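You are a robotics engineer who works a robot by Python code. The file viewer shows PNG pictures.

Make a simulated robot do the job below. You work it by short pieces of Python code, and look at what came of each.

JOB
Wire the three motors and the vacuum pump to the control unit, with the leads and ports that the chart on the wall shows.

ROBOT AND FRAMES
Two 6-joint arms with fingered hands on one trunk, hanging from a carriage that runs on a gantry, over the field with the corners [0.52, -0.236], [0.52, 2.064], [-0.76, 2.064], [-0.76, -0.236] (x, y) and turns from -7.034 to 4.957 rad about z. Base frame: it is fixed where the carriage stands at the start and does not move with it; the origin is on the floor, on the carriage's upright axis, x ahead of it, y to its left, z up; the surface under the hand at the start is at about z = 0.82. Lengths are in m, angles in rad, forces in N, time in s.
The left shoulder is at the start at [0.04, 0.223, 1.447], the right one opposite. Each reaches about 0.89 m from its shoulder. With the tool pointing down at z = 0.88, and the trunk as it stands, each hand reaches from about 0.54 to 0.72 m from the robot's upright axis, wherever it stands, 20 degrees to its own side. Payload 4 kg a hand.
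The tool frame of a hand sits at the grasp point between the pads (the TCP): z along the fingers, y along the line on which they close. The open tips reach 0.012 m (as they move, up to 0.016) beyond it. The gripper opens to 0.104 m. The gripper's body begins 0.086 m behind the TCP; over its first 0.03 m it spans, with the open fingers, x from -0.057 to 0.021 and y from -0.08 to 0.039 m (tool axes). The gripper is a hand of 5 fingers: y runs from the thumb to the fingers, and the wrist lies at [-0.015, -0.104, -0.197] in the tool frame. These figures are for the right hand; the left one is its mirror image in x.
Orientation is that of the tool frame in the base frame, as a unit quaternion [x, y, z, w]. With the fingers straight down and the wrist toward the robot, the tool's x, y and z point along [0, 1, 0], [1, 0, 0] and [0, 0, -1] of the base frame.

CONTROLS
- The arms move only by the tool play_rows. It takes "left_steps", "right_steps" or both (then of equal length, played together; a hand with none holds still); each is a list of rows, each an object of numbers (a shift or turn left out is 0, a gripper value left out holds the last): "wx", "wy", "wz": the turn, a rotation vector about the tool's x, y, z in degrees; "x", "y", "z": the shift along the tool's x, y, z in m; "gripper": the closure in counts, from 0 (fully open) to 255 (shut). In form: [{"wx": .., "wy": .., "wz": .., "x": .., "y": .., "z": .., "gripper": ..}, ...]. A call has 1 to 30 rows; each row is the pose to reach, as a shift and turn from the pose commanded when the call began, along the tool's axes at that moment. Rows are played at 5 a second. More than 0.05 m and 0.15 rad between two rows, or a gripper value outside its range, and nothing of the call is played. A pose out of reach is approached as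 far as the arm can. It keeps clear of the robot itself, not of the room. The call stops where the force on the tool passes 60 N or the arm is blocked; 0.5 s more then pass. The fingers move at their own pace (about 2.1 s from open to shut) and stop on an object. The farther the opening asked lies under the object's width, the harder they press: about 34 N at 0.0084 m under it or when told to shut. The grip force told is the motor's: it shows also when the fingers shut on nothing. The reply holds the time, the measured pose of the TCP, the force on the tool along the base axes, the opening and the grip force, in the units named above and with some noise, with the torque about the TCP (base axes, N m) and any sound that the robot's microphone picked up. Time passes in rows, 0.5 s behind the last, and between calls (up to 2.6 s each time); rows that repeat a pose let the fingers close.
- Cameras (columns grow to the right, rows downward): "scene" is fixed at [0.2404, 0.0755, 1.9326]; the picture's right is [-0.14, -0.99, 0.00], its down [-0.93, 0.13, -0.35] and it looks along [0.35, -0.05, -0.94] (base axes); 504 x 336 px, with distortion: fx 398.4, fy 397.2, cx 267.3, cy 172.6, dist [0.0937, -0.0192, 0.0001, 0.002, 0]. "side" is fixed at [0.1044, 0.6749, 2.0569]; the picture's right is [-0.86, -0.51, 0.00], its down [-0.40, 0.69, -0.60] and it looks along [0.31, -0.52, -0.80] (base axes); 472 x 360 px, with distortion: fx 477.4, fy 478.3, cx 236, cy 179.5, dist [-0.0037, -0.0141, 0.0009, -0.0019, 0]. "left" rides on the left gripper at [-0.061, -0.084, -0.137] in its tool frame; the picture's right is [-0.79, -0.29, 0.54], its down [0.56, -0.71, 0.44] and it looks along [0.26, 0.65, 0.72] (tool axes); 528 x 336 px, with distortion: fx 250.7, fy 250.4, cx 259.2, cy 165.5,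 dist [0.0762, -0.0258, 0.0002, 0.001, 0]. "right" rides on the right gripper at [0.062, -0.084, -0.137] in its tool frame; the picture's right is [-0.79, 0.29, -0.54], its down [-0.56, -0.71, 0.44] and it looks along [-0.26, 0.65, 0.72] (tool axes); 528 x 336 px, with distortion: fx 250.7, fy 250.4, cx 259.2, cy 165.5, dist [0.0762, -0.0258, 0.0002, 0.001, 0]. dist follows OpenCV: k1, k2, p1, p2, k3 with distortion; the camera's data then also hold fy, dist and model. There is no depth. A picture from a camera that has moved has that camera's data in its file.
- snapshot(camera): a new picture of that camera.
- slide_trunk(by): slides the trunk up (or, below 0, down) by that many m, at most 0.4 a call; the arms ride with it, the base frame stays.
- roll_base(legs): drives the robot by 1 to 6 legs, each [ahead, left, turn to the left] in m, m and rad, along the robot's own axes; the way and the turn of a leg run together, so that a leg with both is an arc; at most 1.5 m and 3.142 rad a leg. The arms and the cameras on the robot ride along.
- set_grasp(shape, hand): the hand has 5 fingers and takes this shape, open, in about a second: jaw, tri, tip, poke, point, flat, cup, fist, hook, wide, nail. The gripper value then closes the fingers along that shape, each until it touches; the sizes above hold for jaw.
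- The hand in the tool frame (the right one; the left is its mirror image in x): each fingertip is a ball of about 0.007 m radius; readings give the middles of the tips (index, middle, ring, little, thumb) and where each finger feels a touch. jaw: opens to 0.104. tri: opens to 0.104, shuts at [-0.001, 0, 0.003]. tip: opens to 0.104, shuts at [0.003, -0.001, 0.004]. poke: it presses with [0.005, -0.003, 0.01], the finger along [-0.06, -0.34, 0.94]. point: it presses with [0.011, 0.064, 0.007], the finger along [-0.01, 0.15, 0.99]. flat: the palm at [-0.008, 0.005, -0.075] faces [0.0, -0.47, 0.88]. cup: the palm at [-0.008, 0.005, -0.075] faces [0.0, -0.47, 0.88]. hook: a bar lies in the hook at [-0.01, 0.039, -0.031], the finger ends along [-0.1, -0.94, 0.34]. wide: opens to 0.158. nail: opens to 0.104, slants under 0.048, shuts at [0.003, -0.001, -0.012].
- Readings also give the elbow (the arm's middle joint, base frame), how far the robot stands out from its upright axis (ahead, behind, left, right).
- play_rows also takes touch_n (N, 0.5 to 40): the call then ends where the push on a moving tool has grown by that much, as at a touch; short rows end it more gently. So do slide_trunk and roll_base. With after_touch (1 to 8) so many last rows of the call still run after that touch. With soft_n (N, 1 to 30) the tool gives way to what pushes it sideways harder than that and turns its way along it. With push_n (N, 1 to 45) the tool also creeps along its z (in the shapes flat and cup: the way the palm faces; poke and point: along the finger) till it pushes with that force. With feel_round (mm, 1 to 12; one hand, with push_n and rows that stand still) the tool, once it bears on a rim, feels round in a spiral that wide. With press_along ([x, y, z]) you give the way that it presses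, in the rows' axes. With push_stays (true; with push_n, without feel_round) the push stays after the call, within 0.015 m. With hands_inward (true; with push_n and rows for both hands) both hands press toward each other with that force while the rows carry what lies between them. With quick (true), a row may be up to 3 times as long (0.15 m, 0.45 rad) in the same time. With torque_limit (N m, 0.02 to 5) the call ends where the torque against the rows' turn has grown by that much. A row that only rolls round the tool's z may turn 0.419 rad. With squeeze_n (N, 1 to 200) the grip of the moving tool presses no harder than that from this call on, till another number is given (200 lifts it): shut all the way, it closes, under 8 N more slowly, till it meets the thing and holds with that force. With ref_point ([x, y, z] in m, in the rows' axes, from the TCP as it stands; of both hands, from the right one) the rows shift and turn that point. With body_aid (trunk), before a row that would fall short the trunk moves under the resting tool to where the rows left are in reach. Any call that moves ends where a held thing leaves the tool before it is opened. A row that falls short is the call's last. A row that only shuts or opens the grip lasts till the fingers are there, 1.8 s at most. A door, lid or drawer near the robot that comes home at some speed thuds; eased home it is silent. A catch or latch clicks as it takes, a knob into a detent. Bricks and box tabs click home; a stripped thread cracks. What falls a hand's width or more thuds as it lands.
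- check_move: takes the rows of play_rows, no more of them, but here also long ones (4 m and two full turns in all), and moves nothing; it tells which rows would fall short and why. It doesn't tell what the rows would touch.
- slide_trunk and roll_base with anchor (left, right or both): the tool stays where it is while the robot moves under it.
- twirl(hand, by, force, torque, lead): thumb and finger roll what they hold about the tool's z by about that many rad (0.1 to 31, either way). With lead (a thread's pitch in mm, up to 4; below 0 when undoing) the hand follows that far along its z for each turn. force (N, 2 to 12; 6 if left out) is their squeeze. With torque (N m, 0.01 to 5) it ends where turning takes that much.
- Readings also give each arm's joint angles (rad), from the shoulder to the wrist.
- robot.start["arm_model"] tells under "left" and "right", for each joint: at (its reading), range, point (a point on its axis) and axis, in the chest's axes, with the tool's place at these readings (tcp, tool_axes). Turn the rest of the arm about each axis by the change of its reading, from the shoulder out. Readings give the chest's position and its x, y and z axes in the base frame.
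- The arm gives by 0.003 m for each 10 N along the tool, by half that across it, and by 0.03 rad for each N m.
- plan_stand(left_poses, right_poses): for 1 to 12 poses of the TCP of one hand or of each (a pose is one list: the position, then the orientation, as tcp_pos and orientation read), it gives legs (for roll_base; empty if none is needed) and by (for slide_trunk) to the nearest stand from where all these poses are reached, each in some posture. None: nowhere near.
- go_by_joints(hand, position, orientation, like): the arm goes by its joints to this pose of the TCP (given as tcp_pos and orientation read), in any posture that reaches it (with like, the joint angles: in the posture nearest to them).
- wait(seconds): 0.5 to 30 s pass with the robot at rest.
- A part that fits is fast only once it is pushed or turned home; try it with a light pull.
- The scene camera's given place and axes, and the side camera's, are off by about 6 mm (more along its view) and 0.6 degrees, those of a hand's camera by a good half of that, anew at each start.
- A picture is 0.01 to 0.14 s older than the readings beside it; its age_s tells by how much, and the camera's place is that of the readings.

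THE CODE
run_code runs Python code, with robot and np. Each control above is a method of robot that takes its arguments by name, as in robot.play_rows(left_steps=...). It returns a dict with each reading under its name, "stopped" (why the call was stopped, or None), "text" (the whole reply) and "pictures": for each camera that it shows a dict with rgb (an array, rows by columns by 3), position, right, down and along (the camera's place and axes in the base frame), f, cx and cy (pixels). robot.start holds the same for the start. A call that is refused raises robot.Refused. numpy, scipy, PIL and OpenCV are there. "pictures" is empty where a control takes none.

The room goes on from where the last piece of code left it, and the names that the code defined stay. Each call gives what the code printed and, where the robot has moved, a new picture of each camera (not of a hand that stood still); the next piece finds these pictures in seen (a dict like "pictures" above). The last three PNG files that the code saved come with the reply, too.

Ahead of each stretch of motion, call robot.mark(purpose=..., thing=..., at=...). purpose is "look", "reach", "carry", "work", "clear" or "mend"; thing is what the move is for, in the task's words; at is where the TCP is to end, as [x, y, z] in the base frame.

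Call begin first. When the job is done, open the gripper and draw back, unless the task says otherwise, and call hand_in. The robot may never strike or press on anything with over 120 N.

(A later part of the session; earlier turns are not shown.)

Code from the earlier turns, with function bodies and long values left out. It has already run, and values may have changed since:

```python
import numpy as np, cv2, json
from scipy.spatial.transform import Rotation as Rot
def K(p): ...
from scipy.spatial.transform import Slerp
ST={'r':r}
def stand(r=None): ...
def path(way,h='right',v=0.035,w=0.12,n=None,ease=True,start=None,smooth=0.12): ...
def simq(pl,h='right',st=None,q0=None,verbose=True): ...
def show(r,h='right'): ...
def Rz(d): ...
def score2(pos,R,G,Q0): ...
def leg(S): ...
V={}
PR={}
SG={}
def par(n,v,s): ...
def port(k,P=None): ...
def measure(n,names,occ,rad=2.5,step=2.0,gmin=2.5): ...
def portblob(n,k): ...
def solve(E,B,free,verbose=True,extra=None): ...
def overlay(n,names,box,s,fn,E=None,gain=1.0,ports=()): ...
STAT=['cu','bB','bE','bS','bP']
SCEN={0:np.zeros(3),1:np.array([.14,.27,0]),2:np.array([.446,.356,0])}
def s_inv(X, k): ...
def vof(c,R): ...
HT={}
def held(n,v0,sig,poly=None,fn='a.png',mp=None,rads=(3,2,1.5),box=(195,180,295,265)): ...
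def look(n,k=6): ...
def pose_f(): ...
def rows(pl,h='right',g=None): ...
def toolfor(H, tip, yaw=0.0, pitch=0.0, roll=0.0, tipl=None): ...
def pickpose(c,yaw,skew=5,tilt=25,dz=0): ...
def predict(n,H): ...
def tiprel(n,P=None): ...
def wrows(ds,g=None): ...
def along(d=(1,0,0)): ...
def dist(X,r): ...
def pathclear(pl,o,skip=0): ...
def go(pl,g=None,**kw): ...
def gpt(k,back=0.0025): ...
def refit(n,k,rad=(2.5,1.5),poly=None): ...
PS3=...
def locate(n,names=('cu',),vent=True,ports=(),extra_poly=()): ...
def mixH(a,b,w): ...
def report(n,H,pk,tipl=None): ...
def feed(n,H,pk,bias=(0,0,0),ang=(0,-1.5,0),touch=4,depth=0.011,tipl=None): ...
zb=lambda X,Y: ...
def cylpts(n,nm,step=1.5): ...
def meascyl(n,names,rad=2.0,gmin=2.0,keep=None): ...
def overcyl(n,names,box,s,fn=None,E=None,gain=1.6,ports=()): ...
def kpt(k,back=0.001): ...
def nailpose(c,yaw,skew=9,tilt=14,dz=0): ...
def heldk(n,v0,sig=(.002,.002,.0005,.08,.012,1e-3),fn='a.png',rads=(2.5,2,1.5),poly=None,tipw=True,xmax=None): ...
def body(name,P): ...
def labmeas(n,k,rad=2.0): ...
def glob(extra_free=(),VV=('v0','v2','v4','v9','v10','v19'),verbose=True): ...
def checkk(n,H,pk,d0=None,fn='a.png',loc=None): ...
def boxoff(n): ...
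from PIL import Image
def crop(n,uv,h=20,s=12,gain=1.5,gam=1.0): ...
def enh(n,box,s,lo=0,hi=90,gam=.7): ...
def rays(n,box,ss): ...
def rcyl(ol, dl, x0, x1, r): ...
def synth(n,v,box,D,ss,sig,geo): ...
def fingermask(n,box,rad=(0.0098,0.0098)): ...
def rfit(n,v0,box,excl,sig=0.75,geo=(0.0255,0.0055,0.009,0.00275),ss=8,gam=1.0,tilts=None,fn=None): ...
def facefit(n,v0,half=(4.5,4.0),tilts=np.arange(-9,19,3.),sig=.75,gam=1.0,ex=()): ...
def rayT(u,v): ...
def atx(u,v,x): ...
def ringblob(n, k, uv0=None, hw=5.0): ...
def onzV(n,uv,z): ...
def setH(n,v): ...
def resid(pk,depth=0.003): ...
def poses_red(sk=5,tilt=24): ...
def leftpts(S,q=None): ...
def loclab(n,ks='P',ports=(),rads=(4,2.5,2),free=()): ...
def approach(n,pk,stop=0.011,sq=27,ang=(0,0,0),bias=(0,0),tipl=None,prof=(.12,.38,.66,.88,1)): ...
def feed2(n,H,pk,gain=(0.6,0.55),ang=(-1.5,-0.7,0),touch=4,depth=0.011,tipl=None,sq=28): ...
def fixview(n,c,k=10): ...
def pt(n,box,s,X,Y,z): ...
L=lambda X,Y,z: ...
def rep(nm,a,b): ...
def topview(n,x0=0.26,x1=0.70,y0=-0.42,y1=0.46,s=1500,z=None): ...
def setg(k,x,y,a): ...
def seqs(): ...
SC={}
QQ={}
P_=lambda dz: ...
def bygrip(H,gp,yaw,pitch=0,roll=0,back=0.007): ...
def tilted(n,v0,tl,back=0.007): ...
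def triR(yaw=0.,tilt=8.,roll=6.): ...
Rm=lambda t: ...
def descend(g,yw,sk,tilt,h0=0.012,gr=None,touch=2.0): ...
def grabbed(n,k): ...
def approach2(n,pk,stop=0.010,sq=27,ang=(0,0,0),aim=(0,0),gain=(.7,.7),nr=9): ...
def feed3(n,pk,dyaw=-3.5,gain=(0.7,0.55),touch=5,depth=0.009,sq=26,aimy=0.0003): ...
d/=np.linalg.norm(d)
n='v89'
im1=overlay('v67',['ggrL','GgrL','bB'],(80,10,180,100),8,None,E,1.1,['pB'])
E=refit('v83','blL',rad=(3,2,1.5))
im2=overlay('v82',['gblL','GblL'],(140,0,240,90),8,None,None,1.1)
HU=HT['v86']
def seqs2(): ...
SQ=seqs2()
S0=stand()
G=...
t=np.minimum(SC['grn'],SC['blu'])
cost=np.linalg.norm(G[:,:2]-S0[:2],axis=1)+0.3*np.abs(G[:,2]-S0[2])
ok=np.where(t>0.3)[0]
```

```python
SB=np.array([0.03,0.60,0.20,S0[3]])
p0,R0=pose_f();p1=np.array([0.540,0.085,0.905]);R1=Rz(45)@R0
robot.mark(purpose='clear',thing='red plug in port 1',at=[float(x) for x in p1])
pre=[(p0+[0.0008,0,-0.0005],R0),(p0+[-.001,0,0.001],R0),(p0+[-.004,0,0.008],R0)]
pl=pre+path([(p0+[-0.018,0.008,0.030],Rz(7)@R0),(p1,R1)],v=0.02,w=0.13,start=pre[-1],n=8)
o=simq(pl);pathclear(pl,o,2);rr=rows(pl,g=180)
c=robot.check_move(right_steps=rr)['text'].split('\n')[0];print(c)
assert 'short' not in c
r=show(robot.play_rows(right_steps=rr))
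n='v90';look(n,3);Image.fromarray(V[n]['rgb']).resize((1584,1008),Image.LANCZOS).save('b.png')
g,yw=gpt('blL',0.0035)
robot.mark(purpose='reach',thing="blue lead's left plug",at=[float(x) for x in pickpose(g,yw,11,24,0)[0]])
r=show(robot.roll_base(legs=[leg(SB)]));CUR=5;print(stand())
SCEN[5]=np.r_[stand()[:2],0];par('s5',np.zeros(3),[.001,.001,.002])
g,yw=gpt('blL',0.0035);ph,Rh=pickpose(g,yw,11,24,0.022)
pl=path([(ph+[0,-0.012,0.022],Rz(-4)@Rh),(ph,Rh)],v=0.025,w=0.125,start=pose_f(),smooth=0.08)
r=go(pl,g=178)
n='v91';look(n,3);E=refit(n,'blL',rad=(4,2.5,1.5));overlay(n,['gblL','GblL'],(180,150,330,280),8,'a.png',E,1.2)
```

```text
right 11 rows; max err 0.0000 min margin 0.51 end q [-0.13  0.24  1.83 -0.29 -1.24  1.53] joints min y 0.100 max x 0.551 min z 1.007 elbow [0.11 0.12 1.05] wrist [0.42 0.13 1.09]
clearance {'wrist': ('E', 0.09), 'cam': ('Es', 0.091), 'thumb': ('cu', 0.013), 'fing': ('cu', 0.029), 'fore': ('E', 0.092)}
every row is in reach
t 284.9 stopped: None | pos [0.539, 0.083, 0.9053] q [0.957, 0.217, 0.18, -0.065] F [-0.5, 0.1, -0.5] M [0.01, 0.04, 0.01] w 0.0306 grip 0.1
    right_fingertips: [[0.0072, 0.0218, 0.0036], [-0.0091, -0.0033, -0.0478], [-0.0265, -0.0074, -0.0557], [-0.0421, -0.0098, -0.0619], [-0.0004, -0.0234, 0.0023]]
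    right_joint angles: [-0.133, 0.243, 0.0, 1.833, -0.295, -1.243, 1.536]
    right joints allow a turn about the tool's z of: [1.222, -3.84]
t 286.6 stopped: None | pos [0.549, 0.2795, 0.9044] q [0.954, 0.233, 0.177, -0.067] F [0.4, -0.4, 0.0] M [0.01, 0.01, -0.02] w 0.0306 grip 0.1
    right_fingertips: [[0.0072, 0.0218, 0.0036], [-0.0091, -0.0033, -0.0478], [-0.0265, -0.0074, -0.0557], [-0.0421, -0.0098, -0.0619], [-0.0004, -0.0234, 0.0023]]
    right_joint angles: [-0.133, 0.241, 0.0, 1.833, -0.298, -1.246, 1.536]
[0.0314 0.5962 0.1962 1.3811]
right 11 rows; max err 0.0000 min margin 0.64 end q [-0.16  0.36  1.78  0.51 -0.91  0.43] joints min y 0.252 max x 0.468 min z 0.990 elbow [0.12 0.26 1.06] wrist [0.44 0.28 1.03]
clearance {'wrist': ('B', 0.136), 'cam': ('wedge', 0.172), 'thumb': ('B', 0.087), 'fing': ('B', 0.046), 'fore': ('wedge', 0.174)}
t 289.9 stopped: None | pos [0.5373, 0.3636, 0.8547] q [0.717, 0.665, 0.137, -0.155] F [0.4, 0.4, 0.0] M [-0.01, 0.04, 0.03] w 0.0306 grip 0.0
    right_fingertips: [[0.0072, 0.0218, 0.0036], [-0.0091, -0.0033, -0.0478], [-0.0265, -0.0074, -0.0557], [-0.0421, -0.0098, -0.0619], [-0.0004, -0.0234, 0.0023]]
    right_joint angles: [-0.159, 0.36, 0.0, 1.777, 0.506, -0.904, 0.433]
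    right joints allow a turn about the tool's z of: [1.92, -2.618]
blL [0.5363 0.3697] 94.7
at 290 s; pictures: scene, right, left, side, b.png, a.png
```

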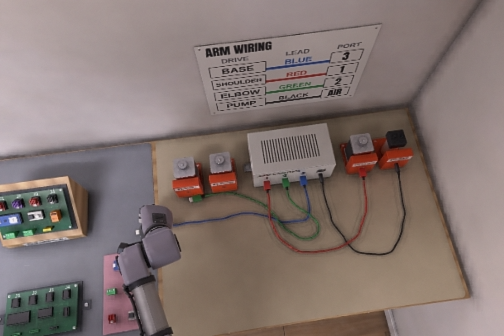

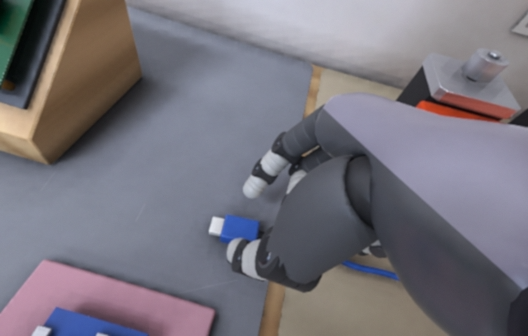

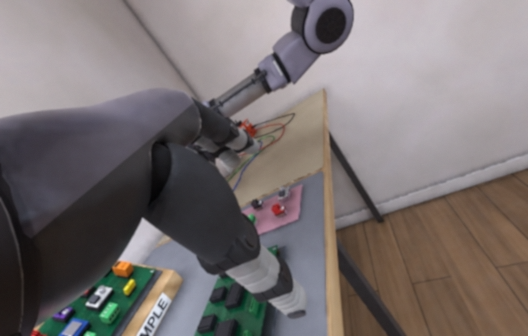

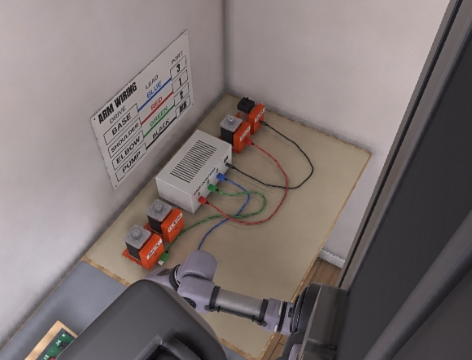

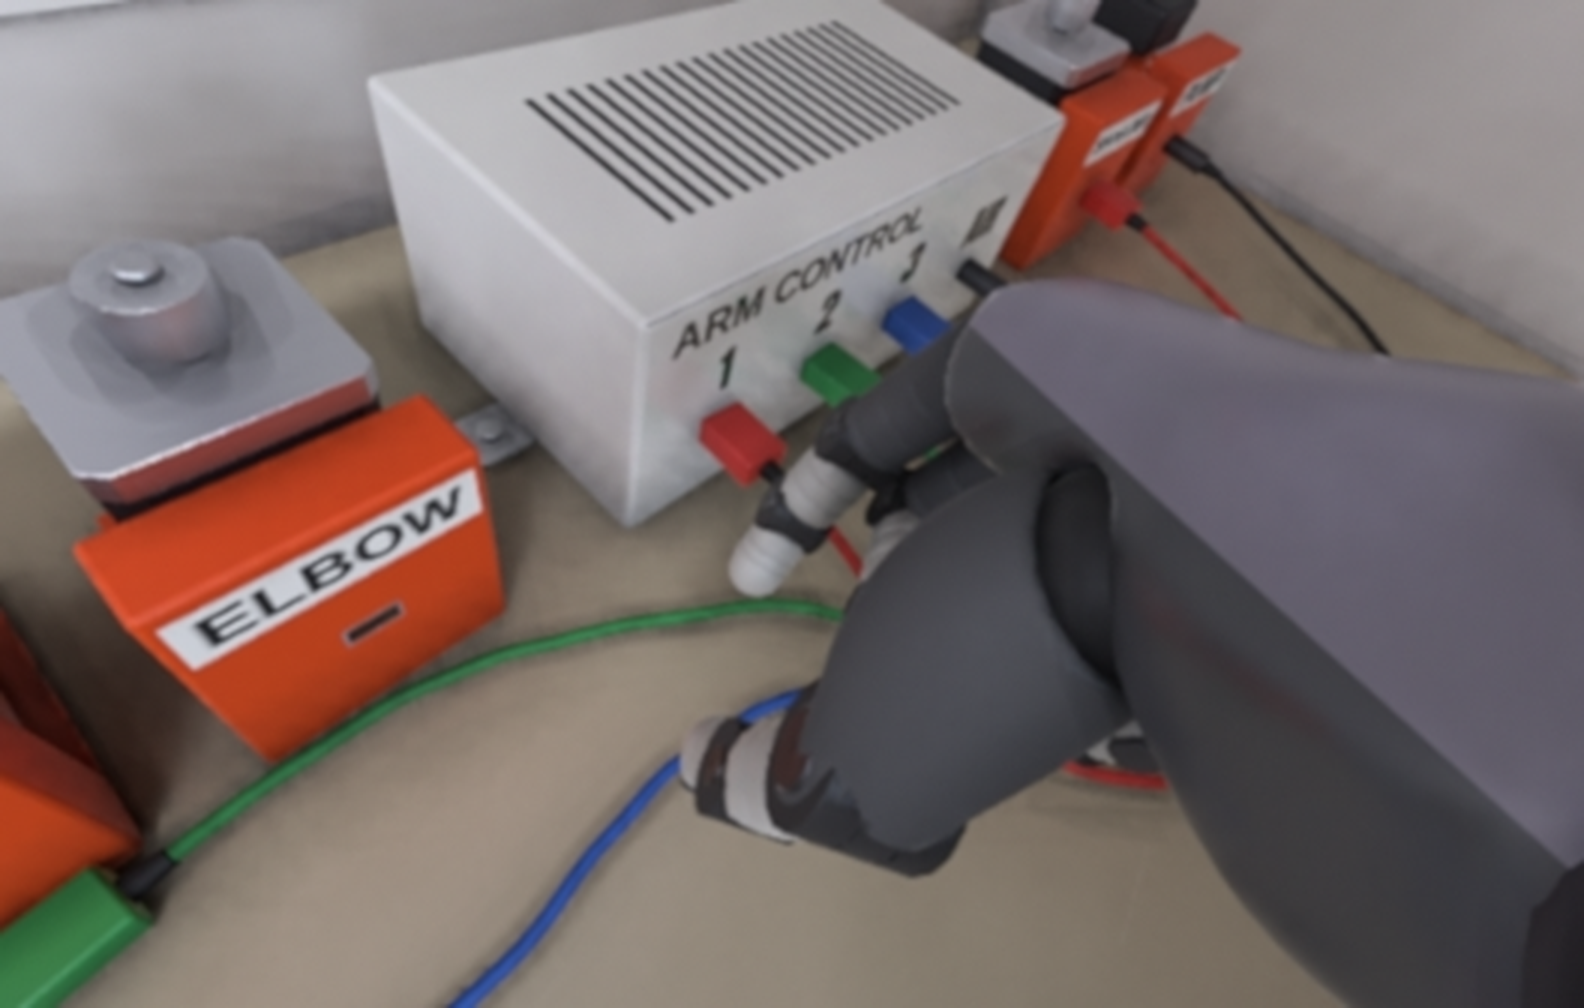

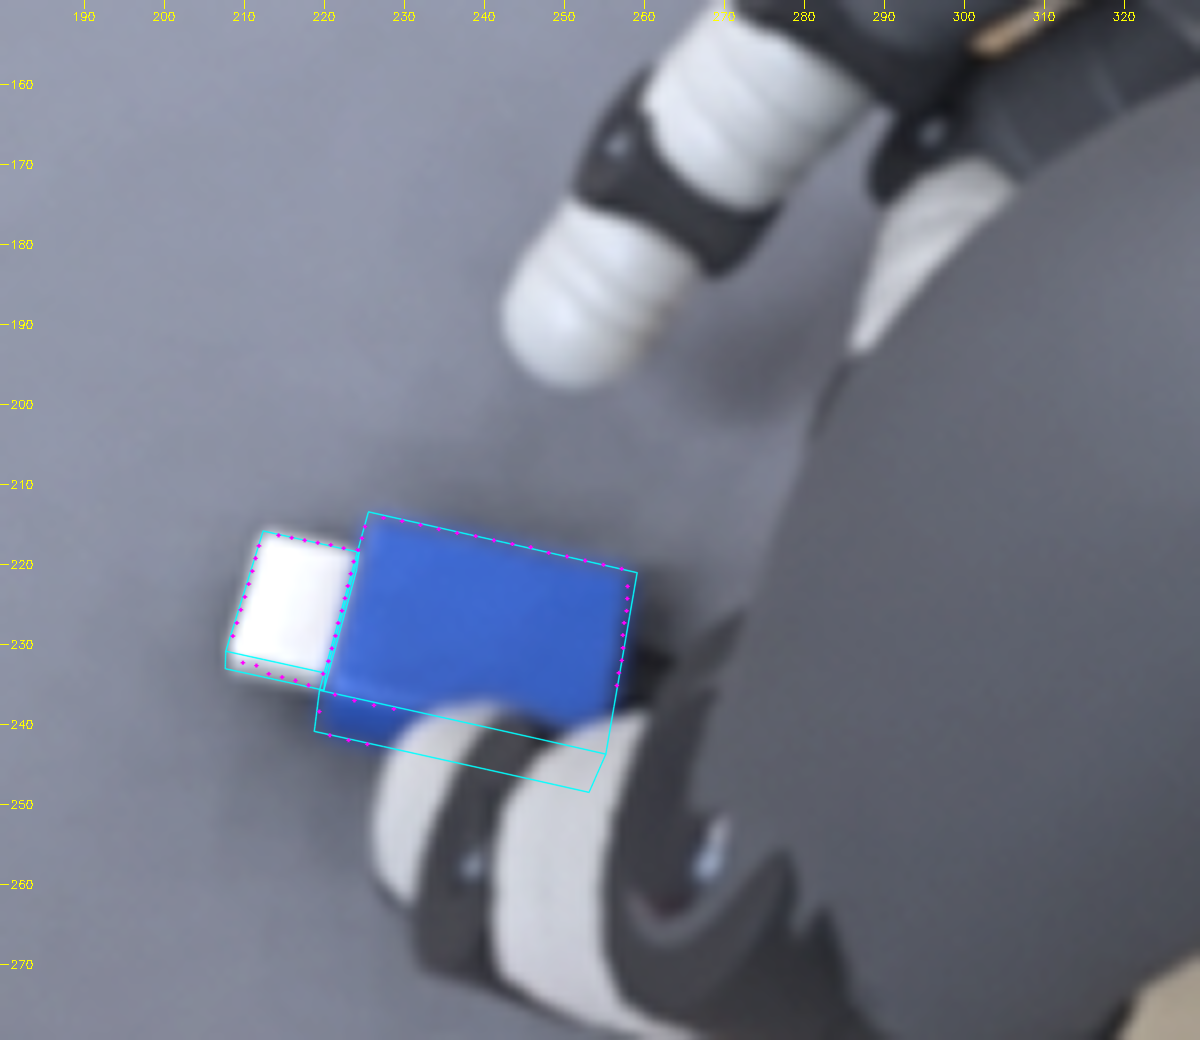

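```python
g,yw=gpt('blL',0.003)
r=descend(g+[0.001,0,0],yw,11,24)
r=show(robot.play_rows(right_steps=[dict(gripper=255)]*3,squeeze_n=14))
look('v92',3);grabbed('v92','blL')
```

```text
right 10 rows; max err 0.0000 min margin 0.73 end q [-0.15  0.33  1.69  0.49 -0.85  0.41] joints min y 0.266 max x 0.467 min z 0.964 elbow [0.12 0.27 1.05] wrist [0.43 0.28 1.01]
clearance {'wrist': ('B', 0.124), 'cam': ('wedge', 0.165), 'thumb': ('B', 0.108), 'fing': ('B', 0.046), 'fore': ('wedge', 0.184)}
t 292.0 stopped: stopped in row 8 (right hand): the force on the tool changed by as much as was asked; the commanded pose now lies on the row's line, as far along as the tool got | pos [0.5378, 0.3624, 0.8313] q [0.724, 0.657, 0.137, -0.16] F [0.5, 0.0, 0.1] M [0.02, 0.0, 0.01] w 0.0307 grip 0.0
    right_fingertips: [[0.0072, 0.0218, 0.0036], [-0.0091, -0.0033, -0.0478], [-0.0265, -0.0074, -0.0557], [-0.0421, -0.0098, -0.0619], [-0.0004, -0.0234, 0.0023]]
    right_touch: [-, -, -, -, [-0.0047, -0.026, 0.0104]]
    right_joint angles: [-0.147, 0.337, 0.0, 1.703, 0.506, -0.855, 0.412]
    right joints allow a turn about the tool's z of: [2.269, -2.269]
    stopped in row 8 (right hand): the force on the tool changed by as much as was asked; the commanded pose now lies on the row's line, as far along as the tool got
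tips (array([0.5602, 0.3685, 0.8298]), array([0.5145, 0.365 , 0.8302])) aim [0.5376 0.3667 0.8285]
t 293.9 stopped: None | pos [0.5371, 0.361, 0.8311] q [0.724, 0.657, 0.137, -0.16] F [0.1, 0.9, 2.8] M [-0.01, 0.06, -0.01] w 0.0107 grip 14.3
    right_mean force: [-0.7, 0.58, 2.01]
    right_fingertips: [[0.006, 0.01, 0.0038], [-0.0091, -0.0025, -0.0571], [-0.0268, -0.0057, -0.0637], [-0.0423, -0.0086, -0.0681], [-0.0005, -0.0162, 0.0035]]
    right_touch: [[0.005, 0.0059, 0.0047], -, -, -, [0.0, -0.0127, 0.0045]]
    right_joint angles: [-0.148, 0.34, 0.0, 1.705, 0.508, -0.855, 0.414]
    right joints allow a turn about the tool's z of: [2.269, -2.269]
n 65 rms 0.295
held centre [0.5339 0.369  0.8266] yaw,pitch,roll [99.5  0.4 -0.5] sd [0.2  0.09 0.28] [0.6 0.8 1.2] in tool [ 0.0048 -0.004   0.008 ] [ 0.8757 -0.2482  0.4143]
tips [[-4.2, -13.6, 3.5], [-3.5, 13.4, 2.6]]
at 294 s; pictures: scene, right, side, b.png
```

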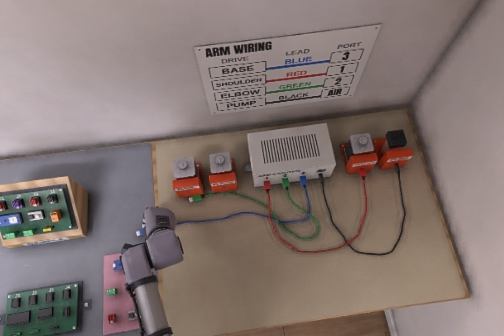

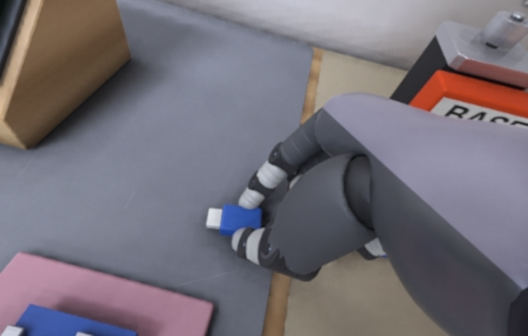

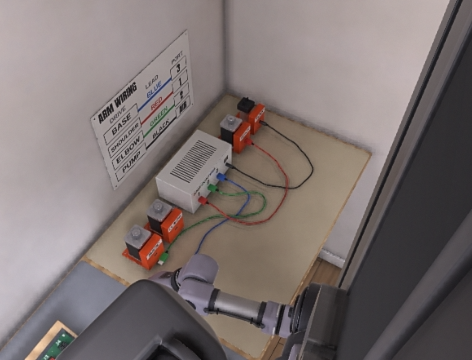

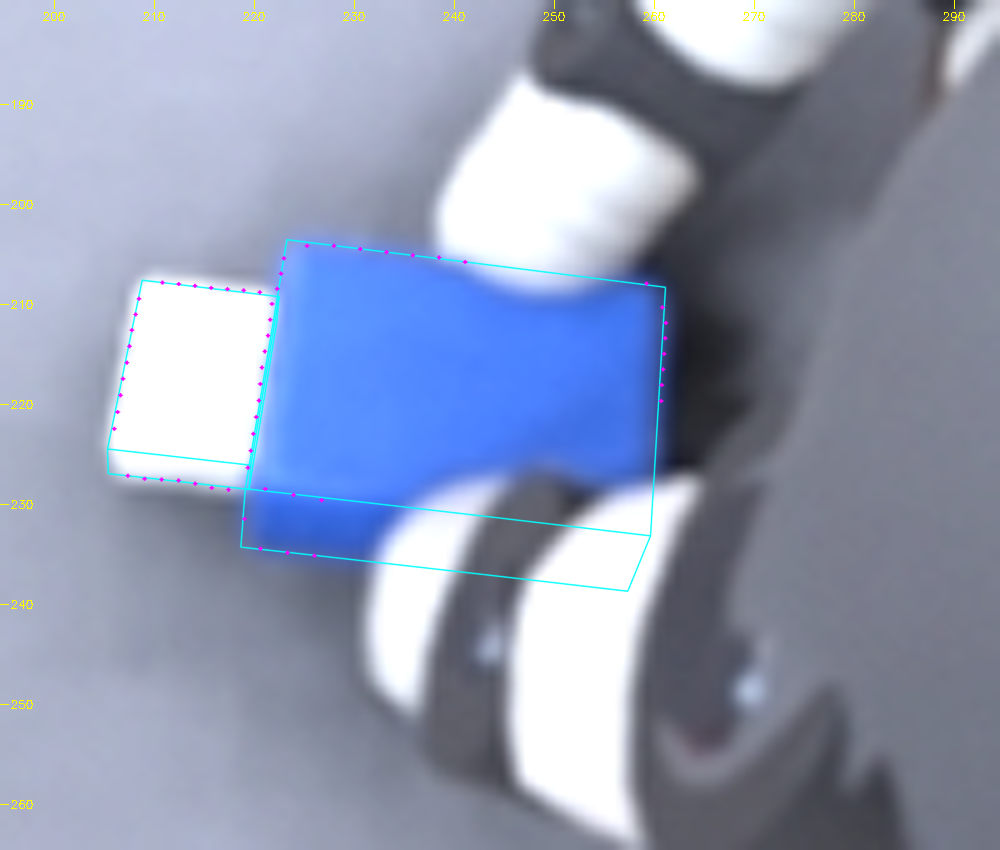

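```python
import inspect
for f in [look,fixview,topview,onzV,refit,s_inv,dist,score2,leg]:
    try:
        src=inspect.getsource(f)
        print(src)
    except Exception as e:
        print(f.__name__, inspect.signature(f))
print(pose_f()); print(stand()); print(HT['v92']); print({k:v for k,v in ST['r'].items() if k not in('text','pictures')})
```

```text
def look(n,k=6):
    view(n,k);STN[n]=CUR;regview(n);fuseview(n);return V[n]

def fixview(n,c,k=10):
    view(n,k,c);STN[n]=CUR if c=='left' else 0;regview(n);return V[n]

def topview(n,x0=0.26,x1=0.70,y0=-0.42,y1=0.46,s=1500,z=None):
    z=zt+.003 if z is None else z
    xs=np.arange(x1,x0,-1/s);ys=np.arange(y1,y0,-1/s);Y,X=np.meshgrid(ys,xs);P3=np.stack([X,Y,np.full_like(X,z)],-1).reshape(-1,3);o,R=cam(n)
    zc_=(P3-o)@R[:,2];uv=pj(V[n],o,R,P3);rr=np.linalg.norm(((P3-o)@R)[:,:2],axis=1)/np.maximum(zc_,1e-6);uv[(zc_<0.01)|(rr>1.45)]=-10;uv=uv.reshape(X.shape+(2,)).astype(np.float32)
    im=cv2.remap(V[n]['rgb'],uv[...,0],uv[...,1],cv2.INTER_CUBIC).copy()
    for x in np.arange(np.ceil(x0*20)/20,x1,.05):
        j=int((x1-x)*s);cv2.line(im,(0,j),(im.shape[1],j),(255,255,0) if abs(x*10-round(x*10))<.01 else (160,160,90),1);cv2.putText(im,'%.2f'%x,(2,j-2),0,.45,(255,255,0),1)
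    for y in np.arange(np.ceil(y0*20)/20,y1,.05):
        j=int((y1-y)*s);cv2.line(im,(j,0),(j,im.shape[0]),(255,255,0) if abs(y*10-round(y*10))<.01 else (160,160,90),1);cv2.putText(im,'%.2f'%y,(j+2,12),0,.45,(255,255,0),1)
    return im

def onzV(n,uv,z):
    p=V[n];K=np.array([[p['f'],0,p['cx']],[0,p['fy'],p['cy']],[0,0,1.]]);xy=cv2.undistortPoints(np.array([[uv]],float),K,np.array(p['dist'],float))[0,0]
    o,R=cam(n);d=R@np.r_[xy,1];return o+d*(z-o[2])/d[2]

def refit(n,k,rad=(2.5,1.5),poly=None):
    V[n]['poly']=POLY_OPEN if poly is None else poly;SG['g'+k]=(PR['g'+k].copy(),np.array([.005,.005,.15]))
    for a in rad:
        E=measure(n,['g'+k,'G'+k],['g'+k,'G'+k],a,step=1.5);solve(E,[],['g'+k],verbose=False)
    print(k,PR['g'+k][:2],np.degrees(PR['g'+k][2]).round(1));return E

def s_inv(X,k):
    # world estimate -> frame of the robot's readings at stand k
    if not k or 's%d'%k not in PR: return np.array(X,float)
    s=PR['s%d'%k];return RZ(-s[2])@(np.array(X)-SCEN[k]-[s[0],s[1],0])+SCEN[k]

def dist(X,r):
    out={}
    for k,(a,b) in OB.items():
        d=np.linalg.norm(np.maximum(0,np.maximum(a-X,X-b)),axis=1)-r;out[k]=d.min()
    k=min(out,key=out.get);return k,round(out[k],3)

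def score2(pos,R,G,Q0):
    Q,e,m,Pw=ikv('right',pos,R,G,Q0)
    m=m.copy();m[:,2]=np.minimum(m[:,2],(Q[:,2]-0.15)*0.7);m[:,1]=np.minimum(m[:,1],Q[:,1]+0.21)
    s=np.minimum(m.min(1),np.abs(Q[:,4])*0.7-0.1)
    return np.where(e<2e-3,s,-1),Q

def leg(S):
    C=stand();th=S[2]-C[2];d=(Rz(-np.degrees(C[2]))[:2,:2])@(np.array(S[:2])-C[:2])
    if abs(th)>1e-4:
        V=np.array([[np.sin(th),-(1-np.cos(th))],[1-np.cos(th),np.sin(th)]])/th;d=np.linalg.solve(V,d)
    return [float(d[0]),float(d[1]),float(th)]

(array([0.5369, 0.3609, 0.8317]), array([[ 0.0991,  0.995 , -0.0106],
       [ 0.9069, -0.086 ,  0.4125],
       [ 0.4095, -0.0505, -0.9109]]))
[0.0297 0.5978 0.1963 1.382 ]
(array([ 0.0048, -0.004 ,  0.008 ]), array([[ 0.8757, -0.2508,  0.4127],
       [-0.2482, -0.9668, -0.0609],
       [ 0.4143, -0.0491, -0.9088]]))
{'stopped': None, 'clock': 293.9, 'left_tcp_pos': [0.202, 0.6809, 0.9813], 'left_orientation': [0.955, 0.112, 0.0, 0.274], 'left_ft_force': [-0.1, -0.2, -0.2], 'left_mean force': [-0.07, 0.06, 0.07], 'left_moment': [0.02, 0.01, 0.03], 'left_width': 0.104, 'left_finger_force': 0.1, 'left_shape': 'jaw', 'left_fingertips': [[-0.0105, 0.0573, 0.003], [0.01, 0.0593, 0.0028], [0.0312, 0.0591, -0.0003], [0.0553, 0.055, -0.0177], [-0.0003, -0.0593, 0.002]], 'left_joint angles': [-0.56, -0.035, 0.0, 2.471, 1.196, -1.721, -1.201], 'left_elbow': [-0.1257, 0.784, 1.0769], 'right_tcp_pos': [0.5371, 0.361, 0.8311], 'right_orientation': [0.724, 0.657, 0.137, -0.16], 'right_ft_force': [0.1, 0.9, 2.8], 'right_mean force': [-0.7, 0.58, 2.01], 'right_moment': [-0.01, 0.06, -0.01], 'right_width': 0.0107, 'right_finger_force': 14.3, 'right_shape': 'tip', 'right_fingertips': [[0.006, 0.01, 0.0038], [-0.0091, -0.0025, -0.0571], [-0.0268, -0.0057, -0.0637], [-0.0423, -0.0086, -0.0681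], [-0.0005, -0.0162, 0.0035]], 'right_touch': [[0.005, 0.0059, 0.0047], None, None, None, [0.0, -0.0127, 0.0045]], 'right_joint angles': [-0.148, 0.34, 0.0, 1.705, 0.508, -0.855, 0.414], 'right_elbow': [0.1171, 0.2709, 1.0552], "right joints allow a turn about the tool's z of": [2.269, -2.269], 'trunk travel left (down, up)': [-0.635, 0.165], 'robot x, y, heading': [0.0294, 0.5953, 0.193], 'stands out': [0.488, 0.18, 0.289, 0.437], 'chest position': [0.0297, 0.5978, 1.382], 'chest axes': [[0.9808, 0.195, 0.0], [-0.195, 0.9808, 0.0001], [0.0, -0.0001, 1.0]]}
at 294 s; pictures: none, as the robot has not moved
```

```python
H=HT['v92']
p0,R0=pose_f()
lift=[(p0+[0,0,z],R0) for z in (0.003,0.009,0.018)]
pe,Re=toolfor(H,port('pB')-[0.045,0,0],0,2,0)
pm,Rm=toolfor(H,np.array([0.555,0.31,0.868]),50,1,0)
print(pe,pm)
pl=lift+path([(pm,Rm),(pe,Re)],v=0.025,w=0.125,start=lift[-1])
o=simq(pl);pathclear(pl,o)
for p,R in pl: print(p, (p+R@H[0]).round(3), np.degrees(vof(p+R@H[0],R@H[1])[3:]).round(0))
r=robot.snapshot(camera='side');im=r['pictures']['side']['rgb']
r2=robot.snapshot(camera='scene');im2=r2['pictures']['scene']['rgb']
Image.fromarray(cv2.resize(im,None,fx=2.5,fy=2.5,interpolation=cv2.INTER_CUBIC)).save('a.png')
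Image.fromarray(cv2.resize(im2,None,fx=2.5,fy=2.5,interpolation=cv2.INTER_CUBIC)).save('b.png')
```

```text
[0.545  0.2347 0.8658] [0.5371 0.2852 0.8736]
right 19 rows; max err 0.0000 min margin 0.49 end q [ 0.05  0.15  1.5  -0.54 -1.52  2.18] joints min y 0.264 max x 0.491 min z 0.972 elbow [0.17 0.34 1.04] wrist [0.48 0.35 1.05]
clearance {'wrist': ('B', 0.127), 'cam': ('Bm', 0.118), 'thumb': ('B', 0.063), 'fing': ('B', 0.047), 'fore': ('wedge', 0.107)}
[0.5369 0.3609 0.8347] [0.533 0.369 0.83 ] [99.  0. -1.]
[0.5369 0.3609 0.8407] [0.533 0.369 0.836] [99.  0. -1.]
[0.5369 0.3609 0.8497] [0.533 0.369 0.845] [99.  0. -1.]
[0.5369 0.3571 0.8509] [0.534 0.365 0.846] [97.  0. -0.]
[0.537  0.3491 0.8534] [0.534 0.357 0.848] [92.  0. -0.]
[0.537  0.3383 0.8568] [0.536 0.347 0.852] [85.  0. -0.]
[0.537  0.3276 0.8602] [0.537 0.336 0.855] [78.  1. -0.]
[0.537  0.3169 0.8636] [0.538 0.326 0.858] [71.  1. -0.]
[0.537  0.3062 0.8669] [0.539 0.315 0.862] [64.  1. -0.]
[0.5372 0.2958 0.8699] [0.54  0.304 0.865] [57.  1. -0.]
[0.5376 0.2864 0.8716] [0.541 0.294 0.866] [50.  1.  0.]
[0.5383 0.2781 0.8721] [0.543 0.285 0.867] [43.  1.  0.]
[0.5393 0.2707 0.8713] [0.545 0.278 0.866] [36.  1.  0.]
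[0.5404 0.2637 0.8703] [0.547 0.27  0.865] [29.  1.  0.]
[0.5416 0.2566 0.8692] [0.549 0.262 0.864] [22.  2.  0.]
[0.5427 0.2495 0.8681] [0.55  0.254 0.863] [15.  2.  0.]
[0.5438 0.2425 0.867 ] [0.552 0.246 0.862] [8. 2. 0.]
[0.5446 0.2372 0.8662] [0.553 0.24  0.861] [2. 2. 0.]
[0.545  0.2347 0.8658] [0.553 0.237 0.86 ] [-0.  2. -0.]
at 294 s; pictures: a.png, b.png
```

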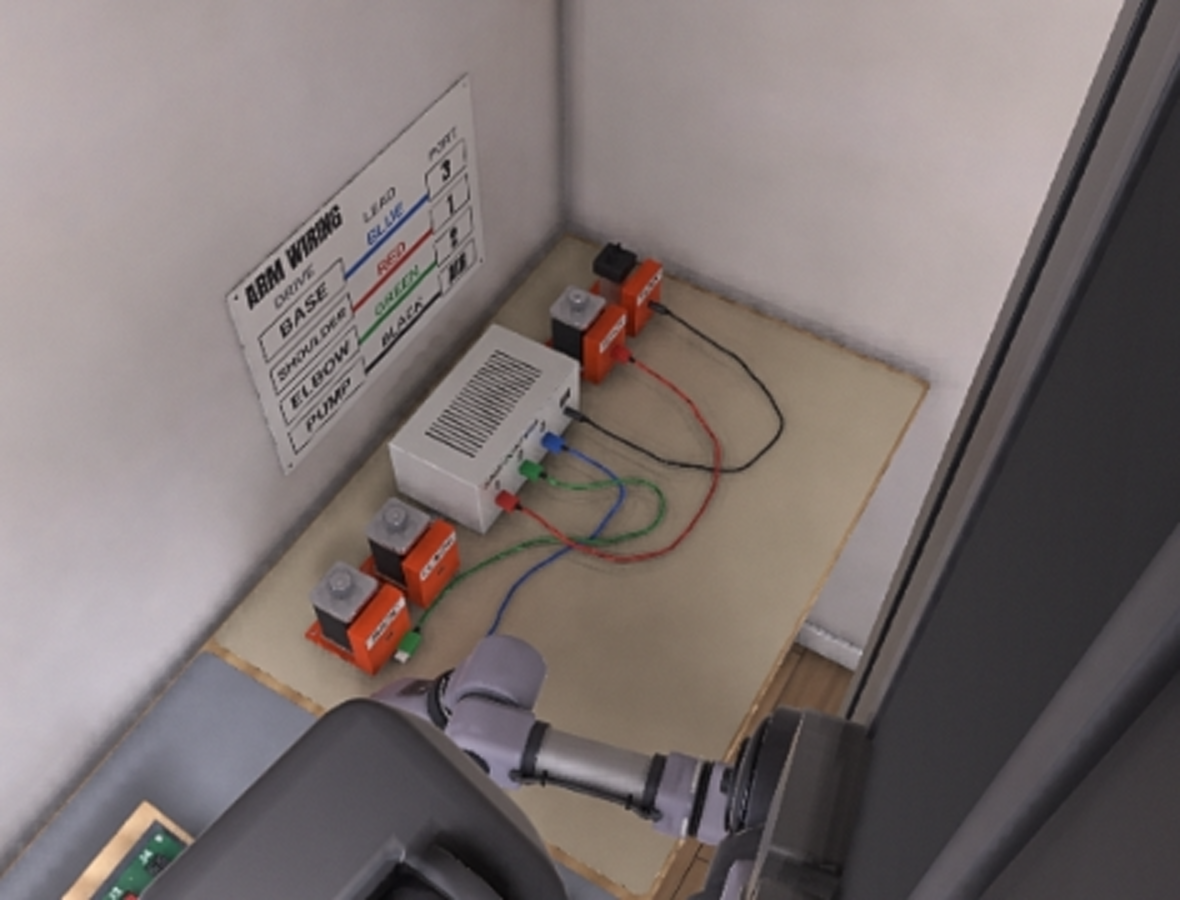

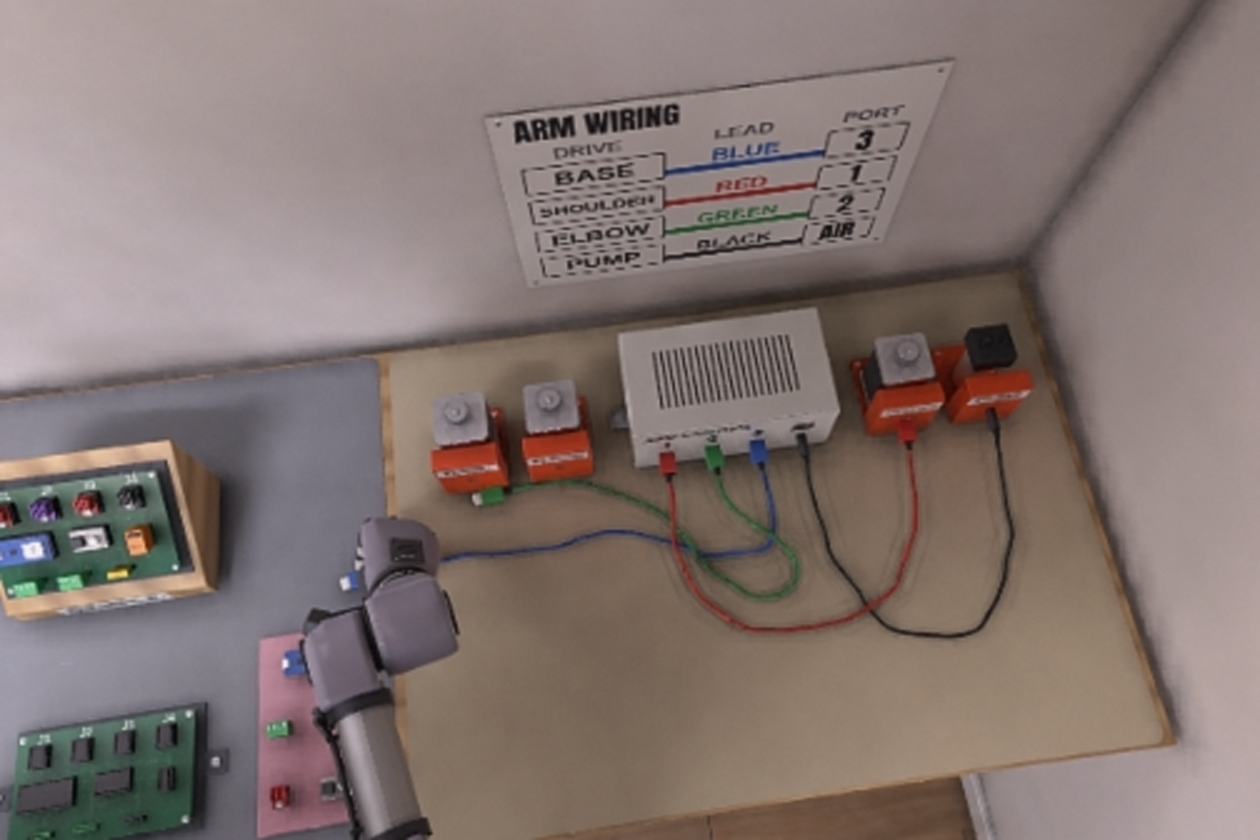

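```python
robot.mark(purpose='carry',thing='blue lead plug to the BASE motor',at=[float(a) for a in pe])
r=go(pl,squeeze_n=16)
look('v93',5)
E=loclab('v93','B',('pB',),free=['s5'])
E2=held('v93',predict('v93',H),[.001,.001,.0008,.06,.06,.04],poly=PS3,fn='b.png')
report('v93',HT['v93'],'pB');print('tips',(tiprel('v93')*1e3).round(1).tolist())
overlay('v93',['LB','LE','bB','bE','hv93','Hv93'],(100,0,528,336),3,'a.png',E,gain=1.3,ports=('pB','pE'))
```

```text
right 19 rows; max err 0.0000 min margin 0.49 end q [ 0.05  0.15  1.5  -0.54 -1.52  2.18] joints min y 0.264 max x 0.491 min z 0.972 elbow [0.17 0.34 1.04] wrist [0.48 0.35 1.05]
clearance {'wrist': ('B', 0.127), 'cam': ('Bm', 0.118), 'thumb': ('B', 0.063), 'fing': ('B', 0.047), 'fore': ('wedge', 0.107)}
t 299.0 stopped: None | pos [0.5451, 0.2355, 0.865] q [0.972, -0.13, 0.196, -0.001] F [0.1, 0.2, 0.1] M [-0.01, 0.02, -0.02] w 0.0105 grip 7.1
    right_fingertips: [[0.006, 0.01, 0.0038], [-0.0097, -0.0025, -0.0583], [-0.0267, -0.0043, -0.0653], [-0.0435, -0.0069, -0.0717], [0.001, -0.017, 0.0034]]
    right_touch: [[0.0051, 0.0061, 0.0037], -, -, -, [0.0024, -0.0125, 0.0045]]
    right_joint angles: [0.051, 0.152, 0.0, 1.497, -0.543, -1.517, 2.178]
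    right joints allow a turn about the tool's z of: [0.873, -1.92]
v93 d [-0.1  0.2 -0.2  0.3  0.2 -0.2] [('s5', array([-0.3,  0.9,  1.2]))] pts 36 [('pB', [0.05, -0.49])]
n 65 rms 0.461
held centre [0.5547 0.2391 0.859 ] yaw,pitch,roll [-3.2  0.3 -0. ] sd [0.11 0.3  0.58] [0.7 1.5 2.1] in tool [ 0.0052 -0.0036  0.009 ] [ 0.9009 -0.1961  0.3872]
v93 tip-port mm [-43.71   0.96  -0.79] ypr [-3.2  0.3 -0. ]
tips [[-4.0, -13.3, 4.4], [-3.4, 14.1, 4.3]]
at 299 s; pictures: scene, right, side, b.png, a.png
```

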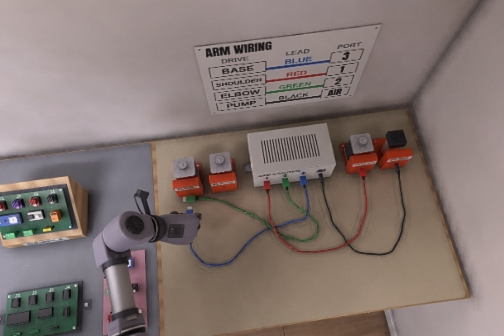

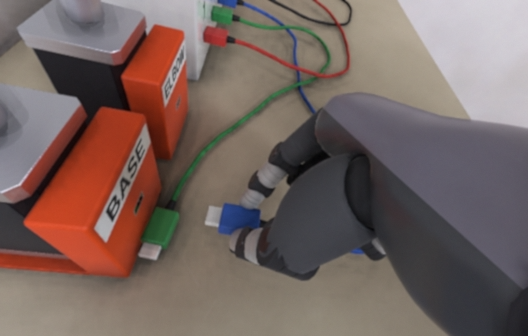

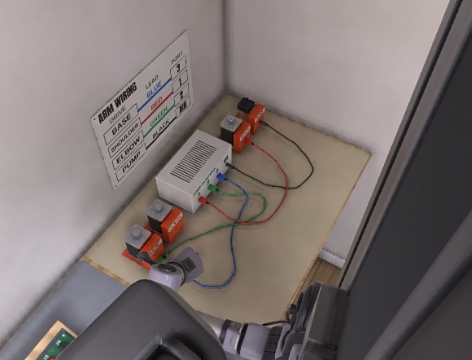

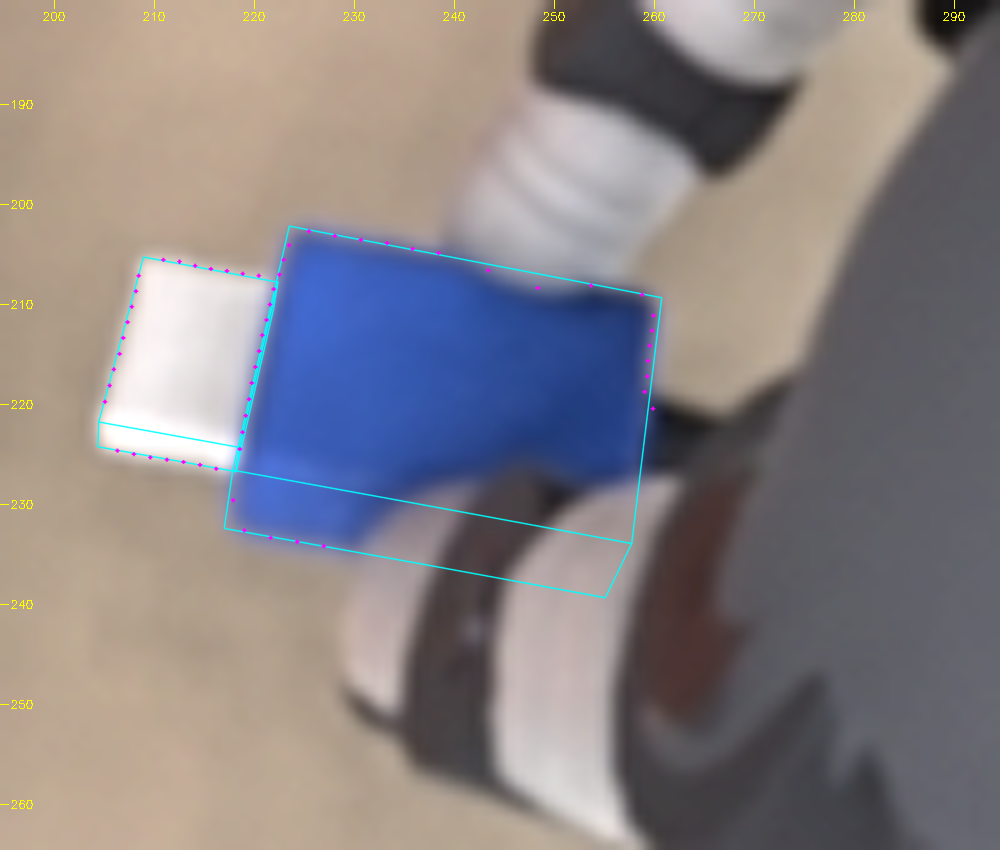

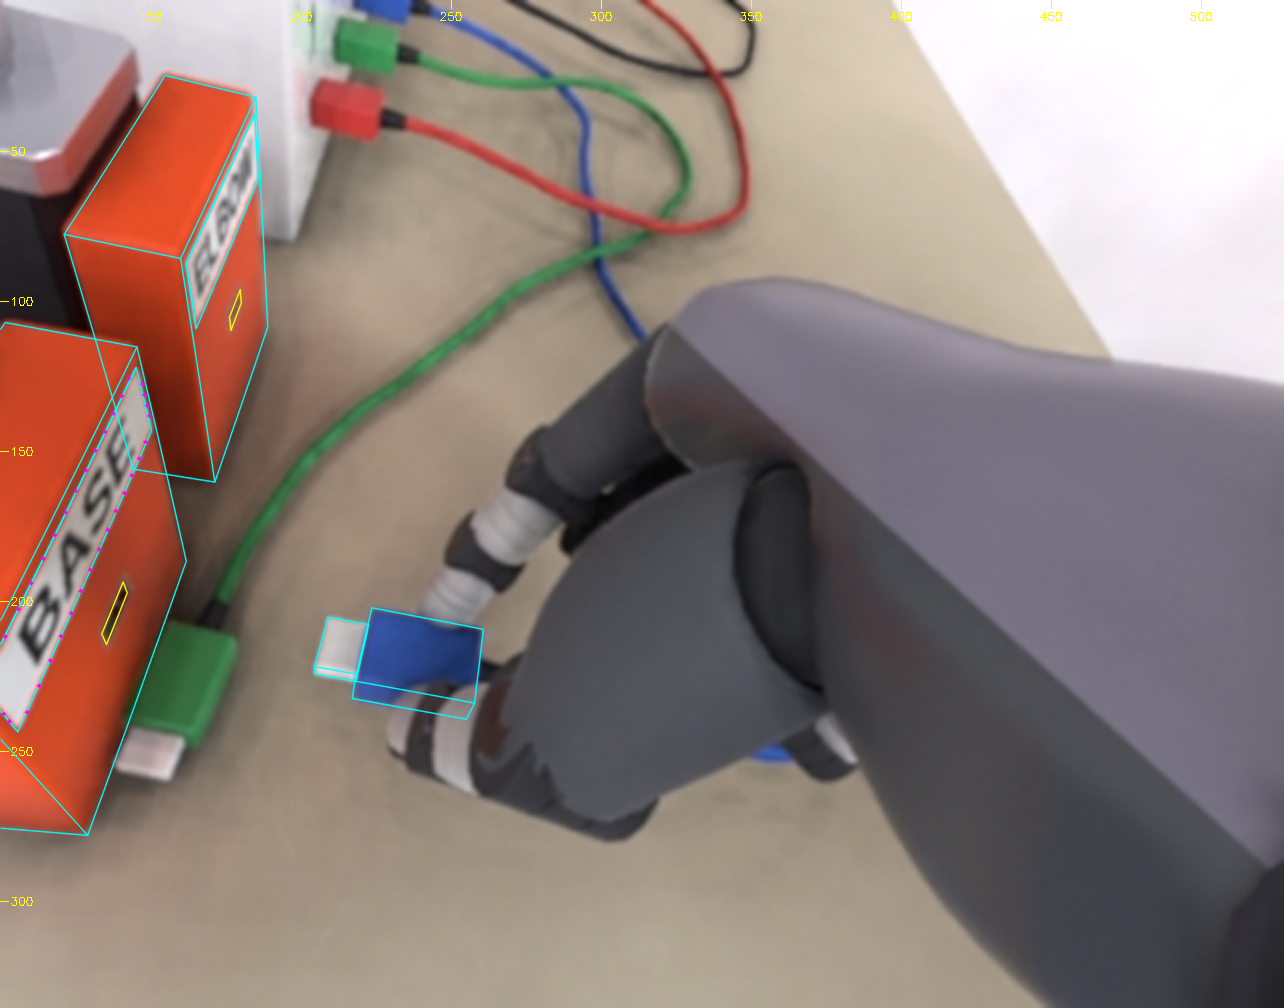

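```python
robot.mark(purpose='carry',thing='blue lead plug into the BASE motor',at=[0.599,0.235,0.866])
r=approach2('v93','pB')
look('v94',5)
H=HT['v93']
E2=held('v94',predict('v94',H),[.0007,.0007,.0006,.05,.04,.04],poly=PS3,fn='b.png')
report('v94',HT['v94'],'pB');print('tips',(tiprel('v94')*1e3).round(1).tolist())
print('blob',ringblob('v94','pB'))
overlay('v94',['LB','LE','bB','bE','hv94','Hv94'],(120,90,300,290),6,'a.png',None,gain=1.3,ports=('pB','pE'))
```

```text
t 301.1 stopped: None | pos [0.5778, 0.2337, 0.8651] q [0.975, -0.103, 0.199, -0.006] F [-0.1, -0.9, 0.3] M [0.01, 0.01, 0.01] w 0.0104 grip 11.6
    right_fingertips: [[0.006, 0.01, 0.0038], [-0.0097, -0.0025, -0.0583], [-0.0267, -0.0043, -0.0653], [-0.0429, -0.0065, -0.07], [-0.0005, -0.0163, 0.0026]]
    right_touch: [[0.0048, 0.0059, 0.0038], -, -, -, [0.0014, -0.012, 0.003]]
    right_joint angles: [0.127, 0.168, 0.0, 1.401, -0.527, -1.454, 2.136]
    right joints allow a turn about the tool's z of: [1.047, -4.887]
n 67 rms 0.607
held centre [0.587  0.2372 0.8591] yaw,pitch,roll [ 2.7 -0.4 -0.1] sd [0.11 0.26 0.48] [0.7 1.3 2.2] in tool [ 0.0046 -0.0037  0.009 ] [ 0.893  -0.2412  0.38  ]
v94 tip-port mm [-11.36   1.33  -0.43] ypr [ 2.7 -0.4 -0.1]
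tips [[-4.0, -13.4, 4.6], [-3.9, 13.7, 4.6]]
blob (array([190.6245, 212.1843]), array([190.4385, 211.2694]))
at 301 s; pictures: scene, right, side, b.png, a.png
```

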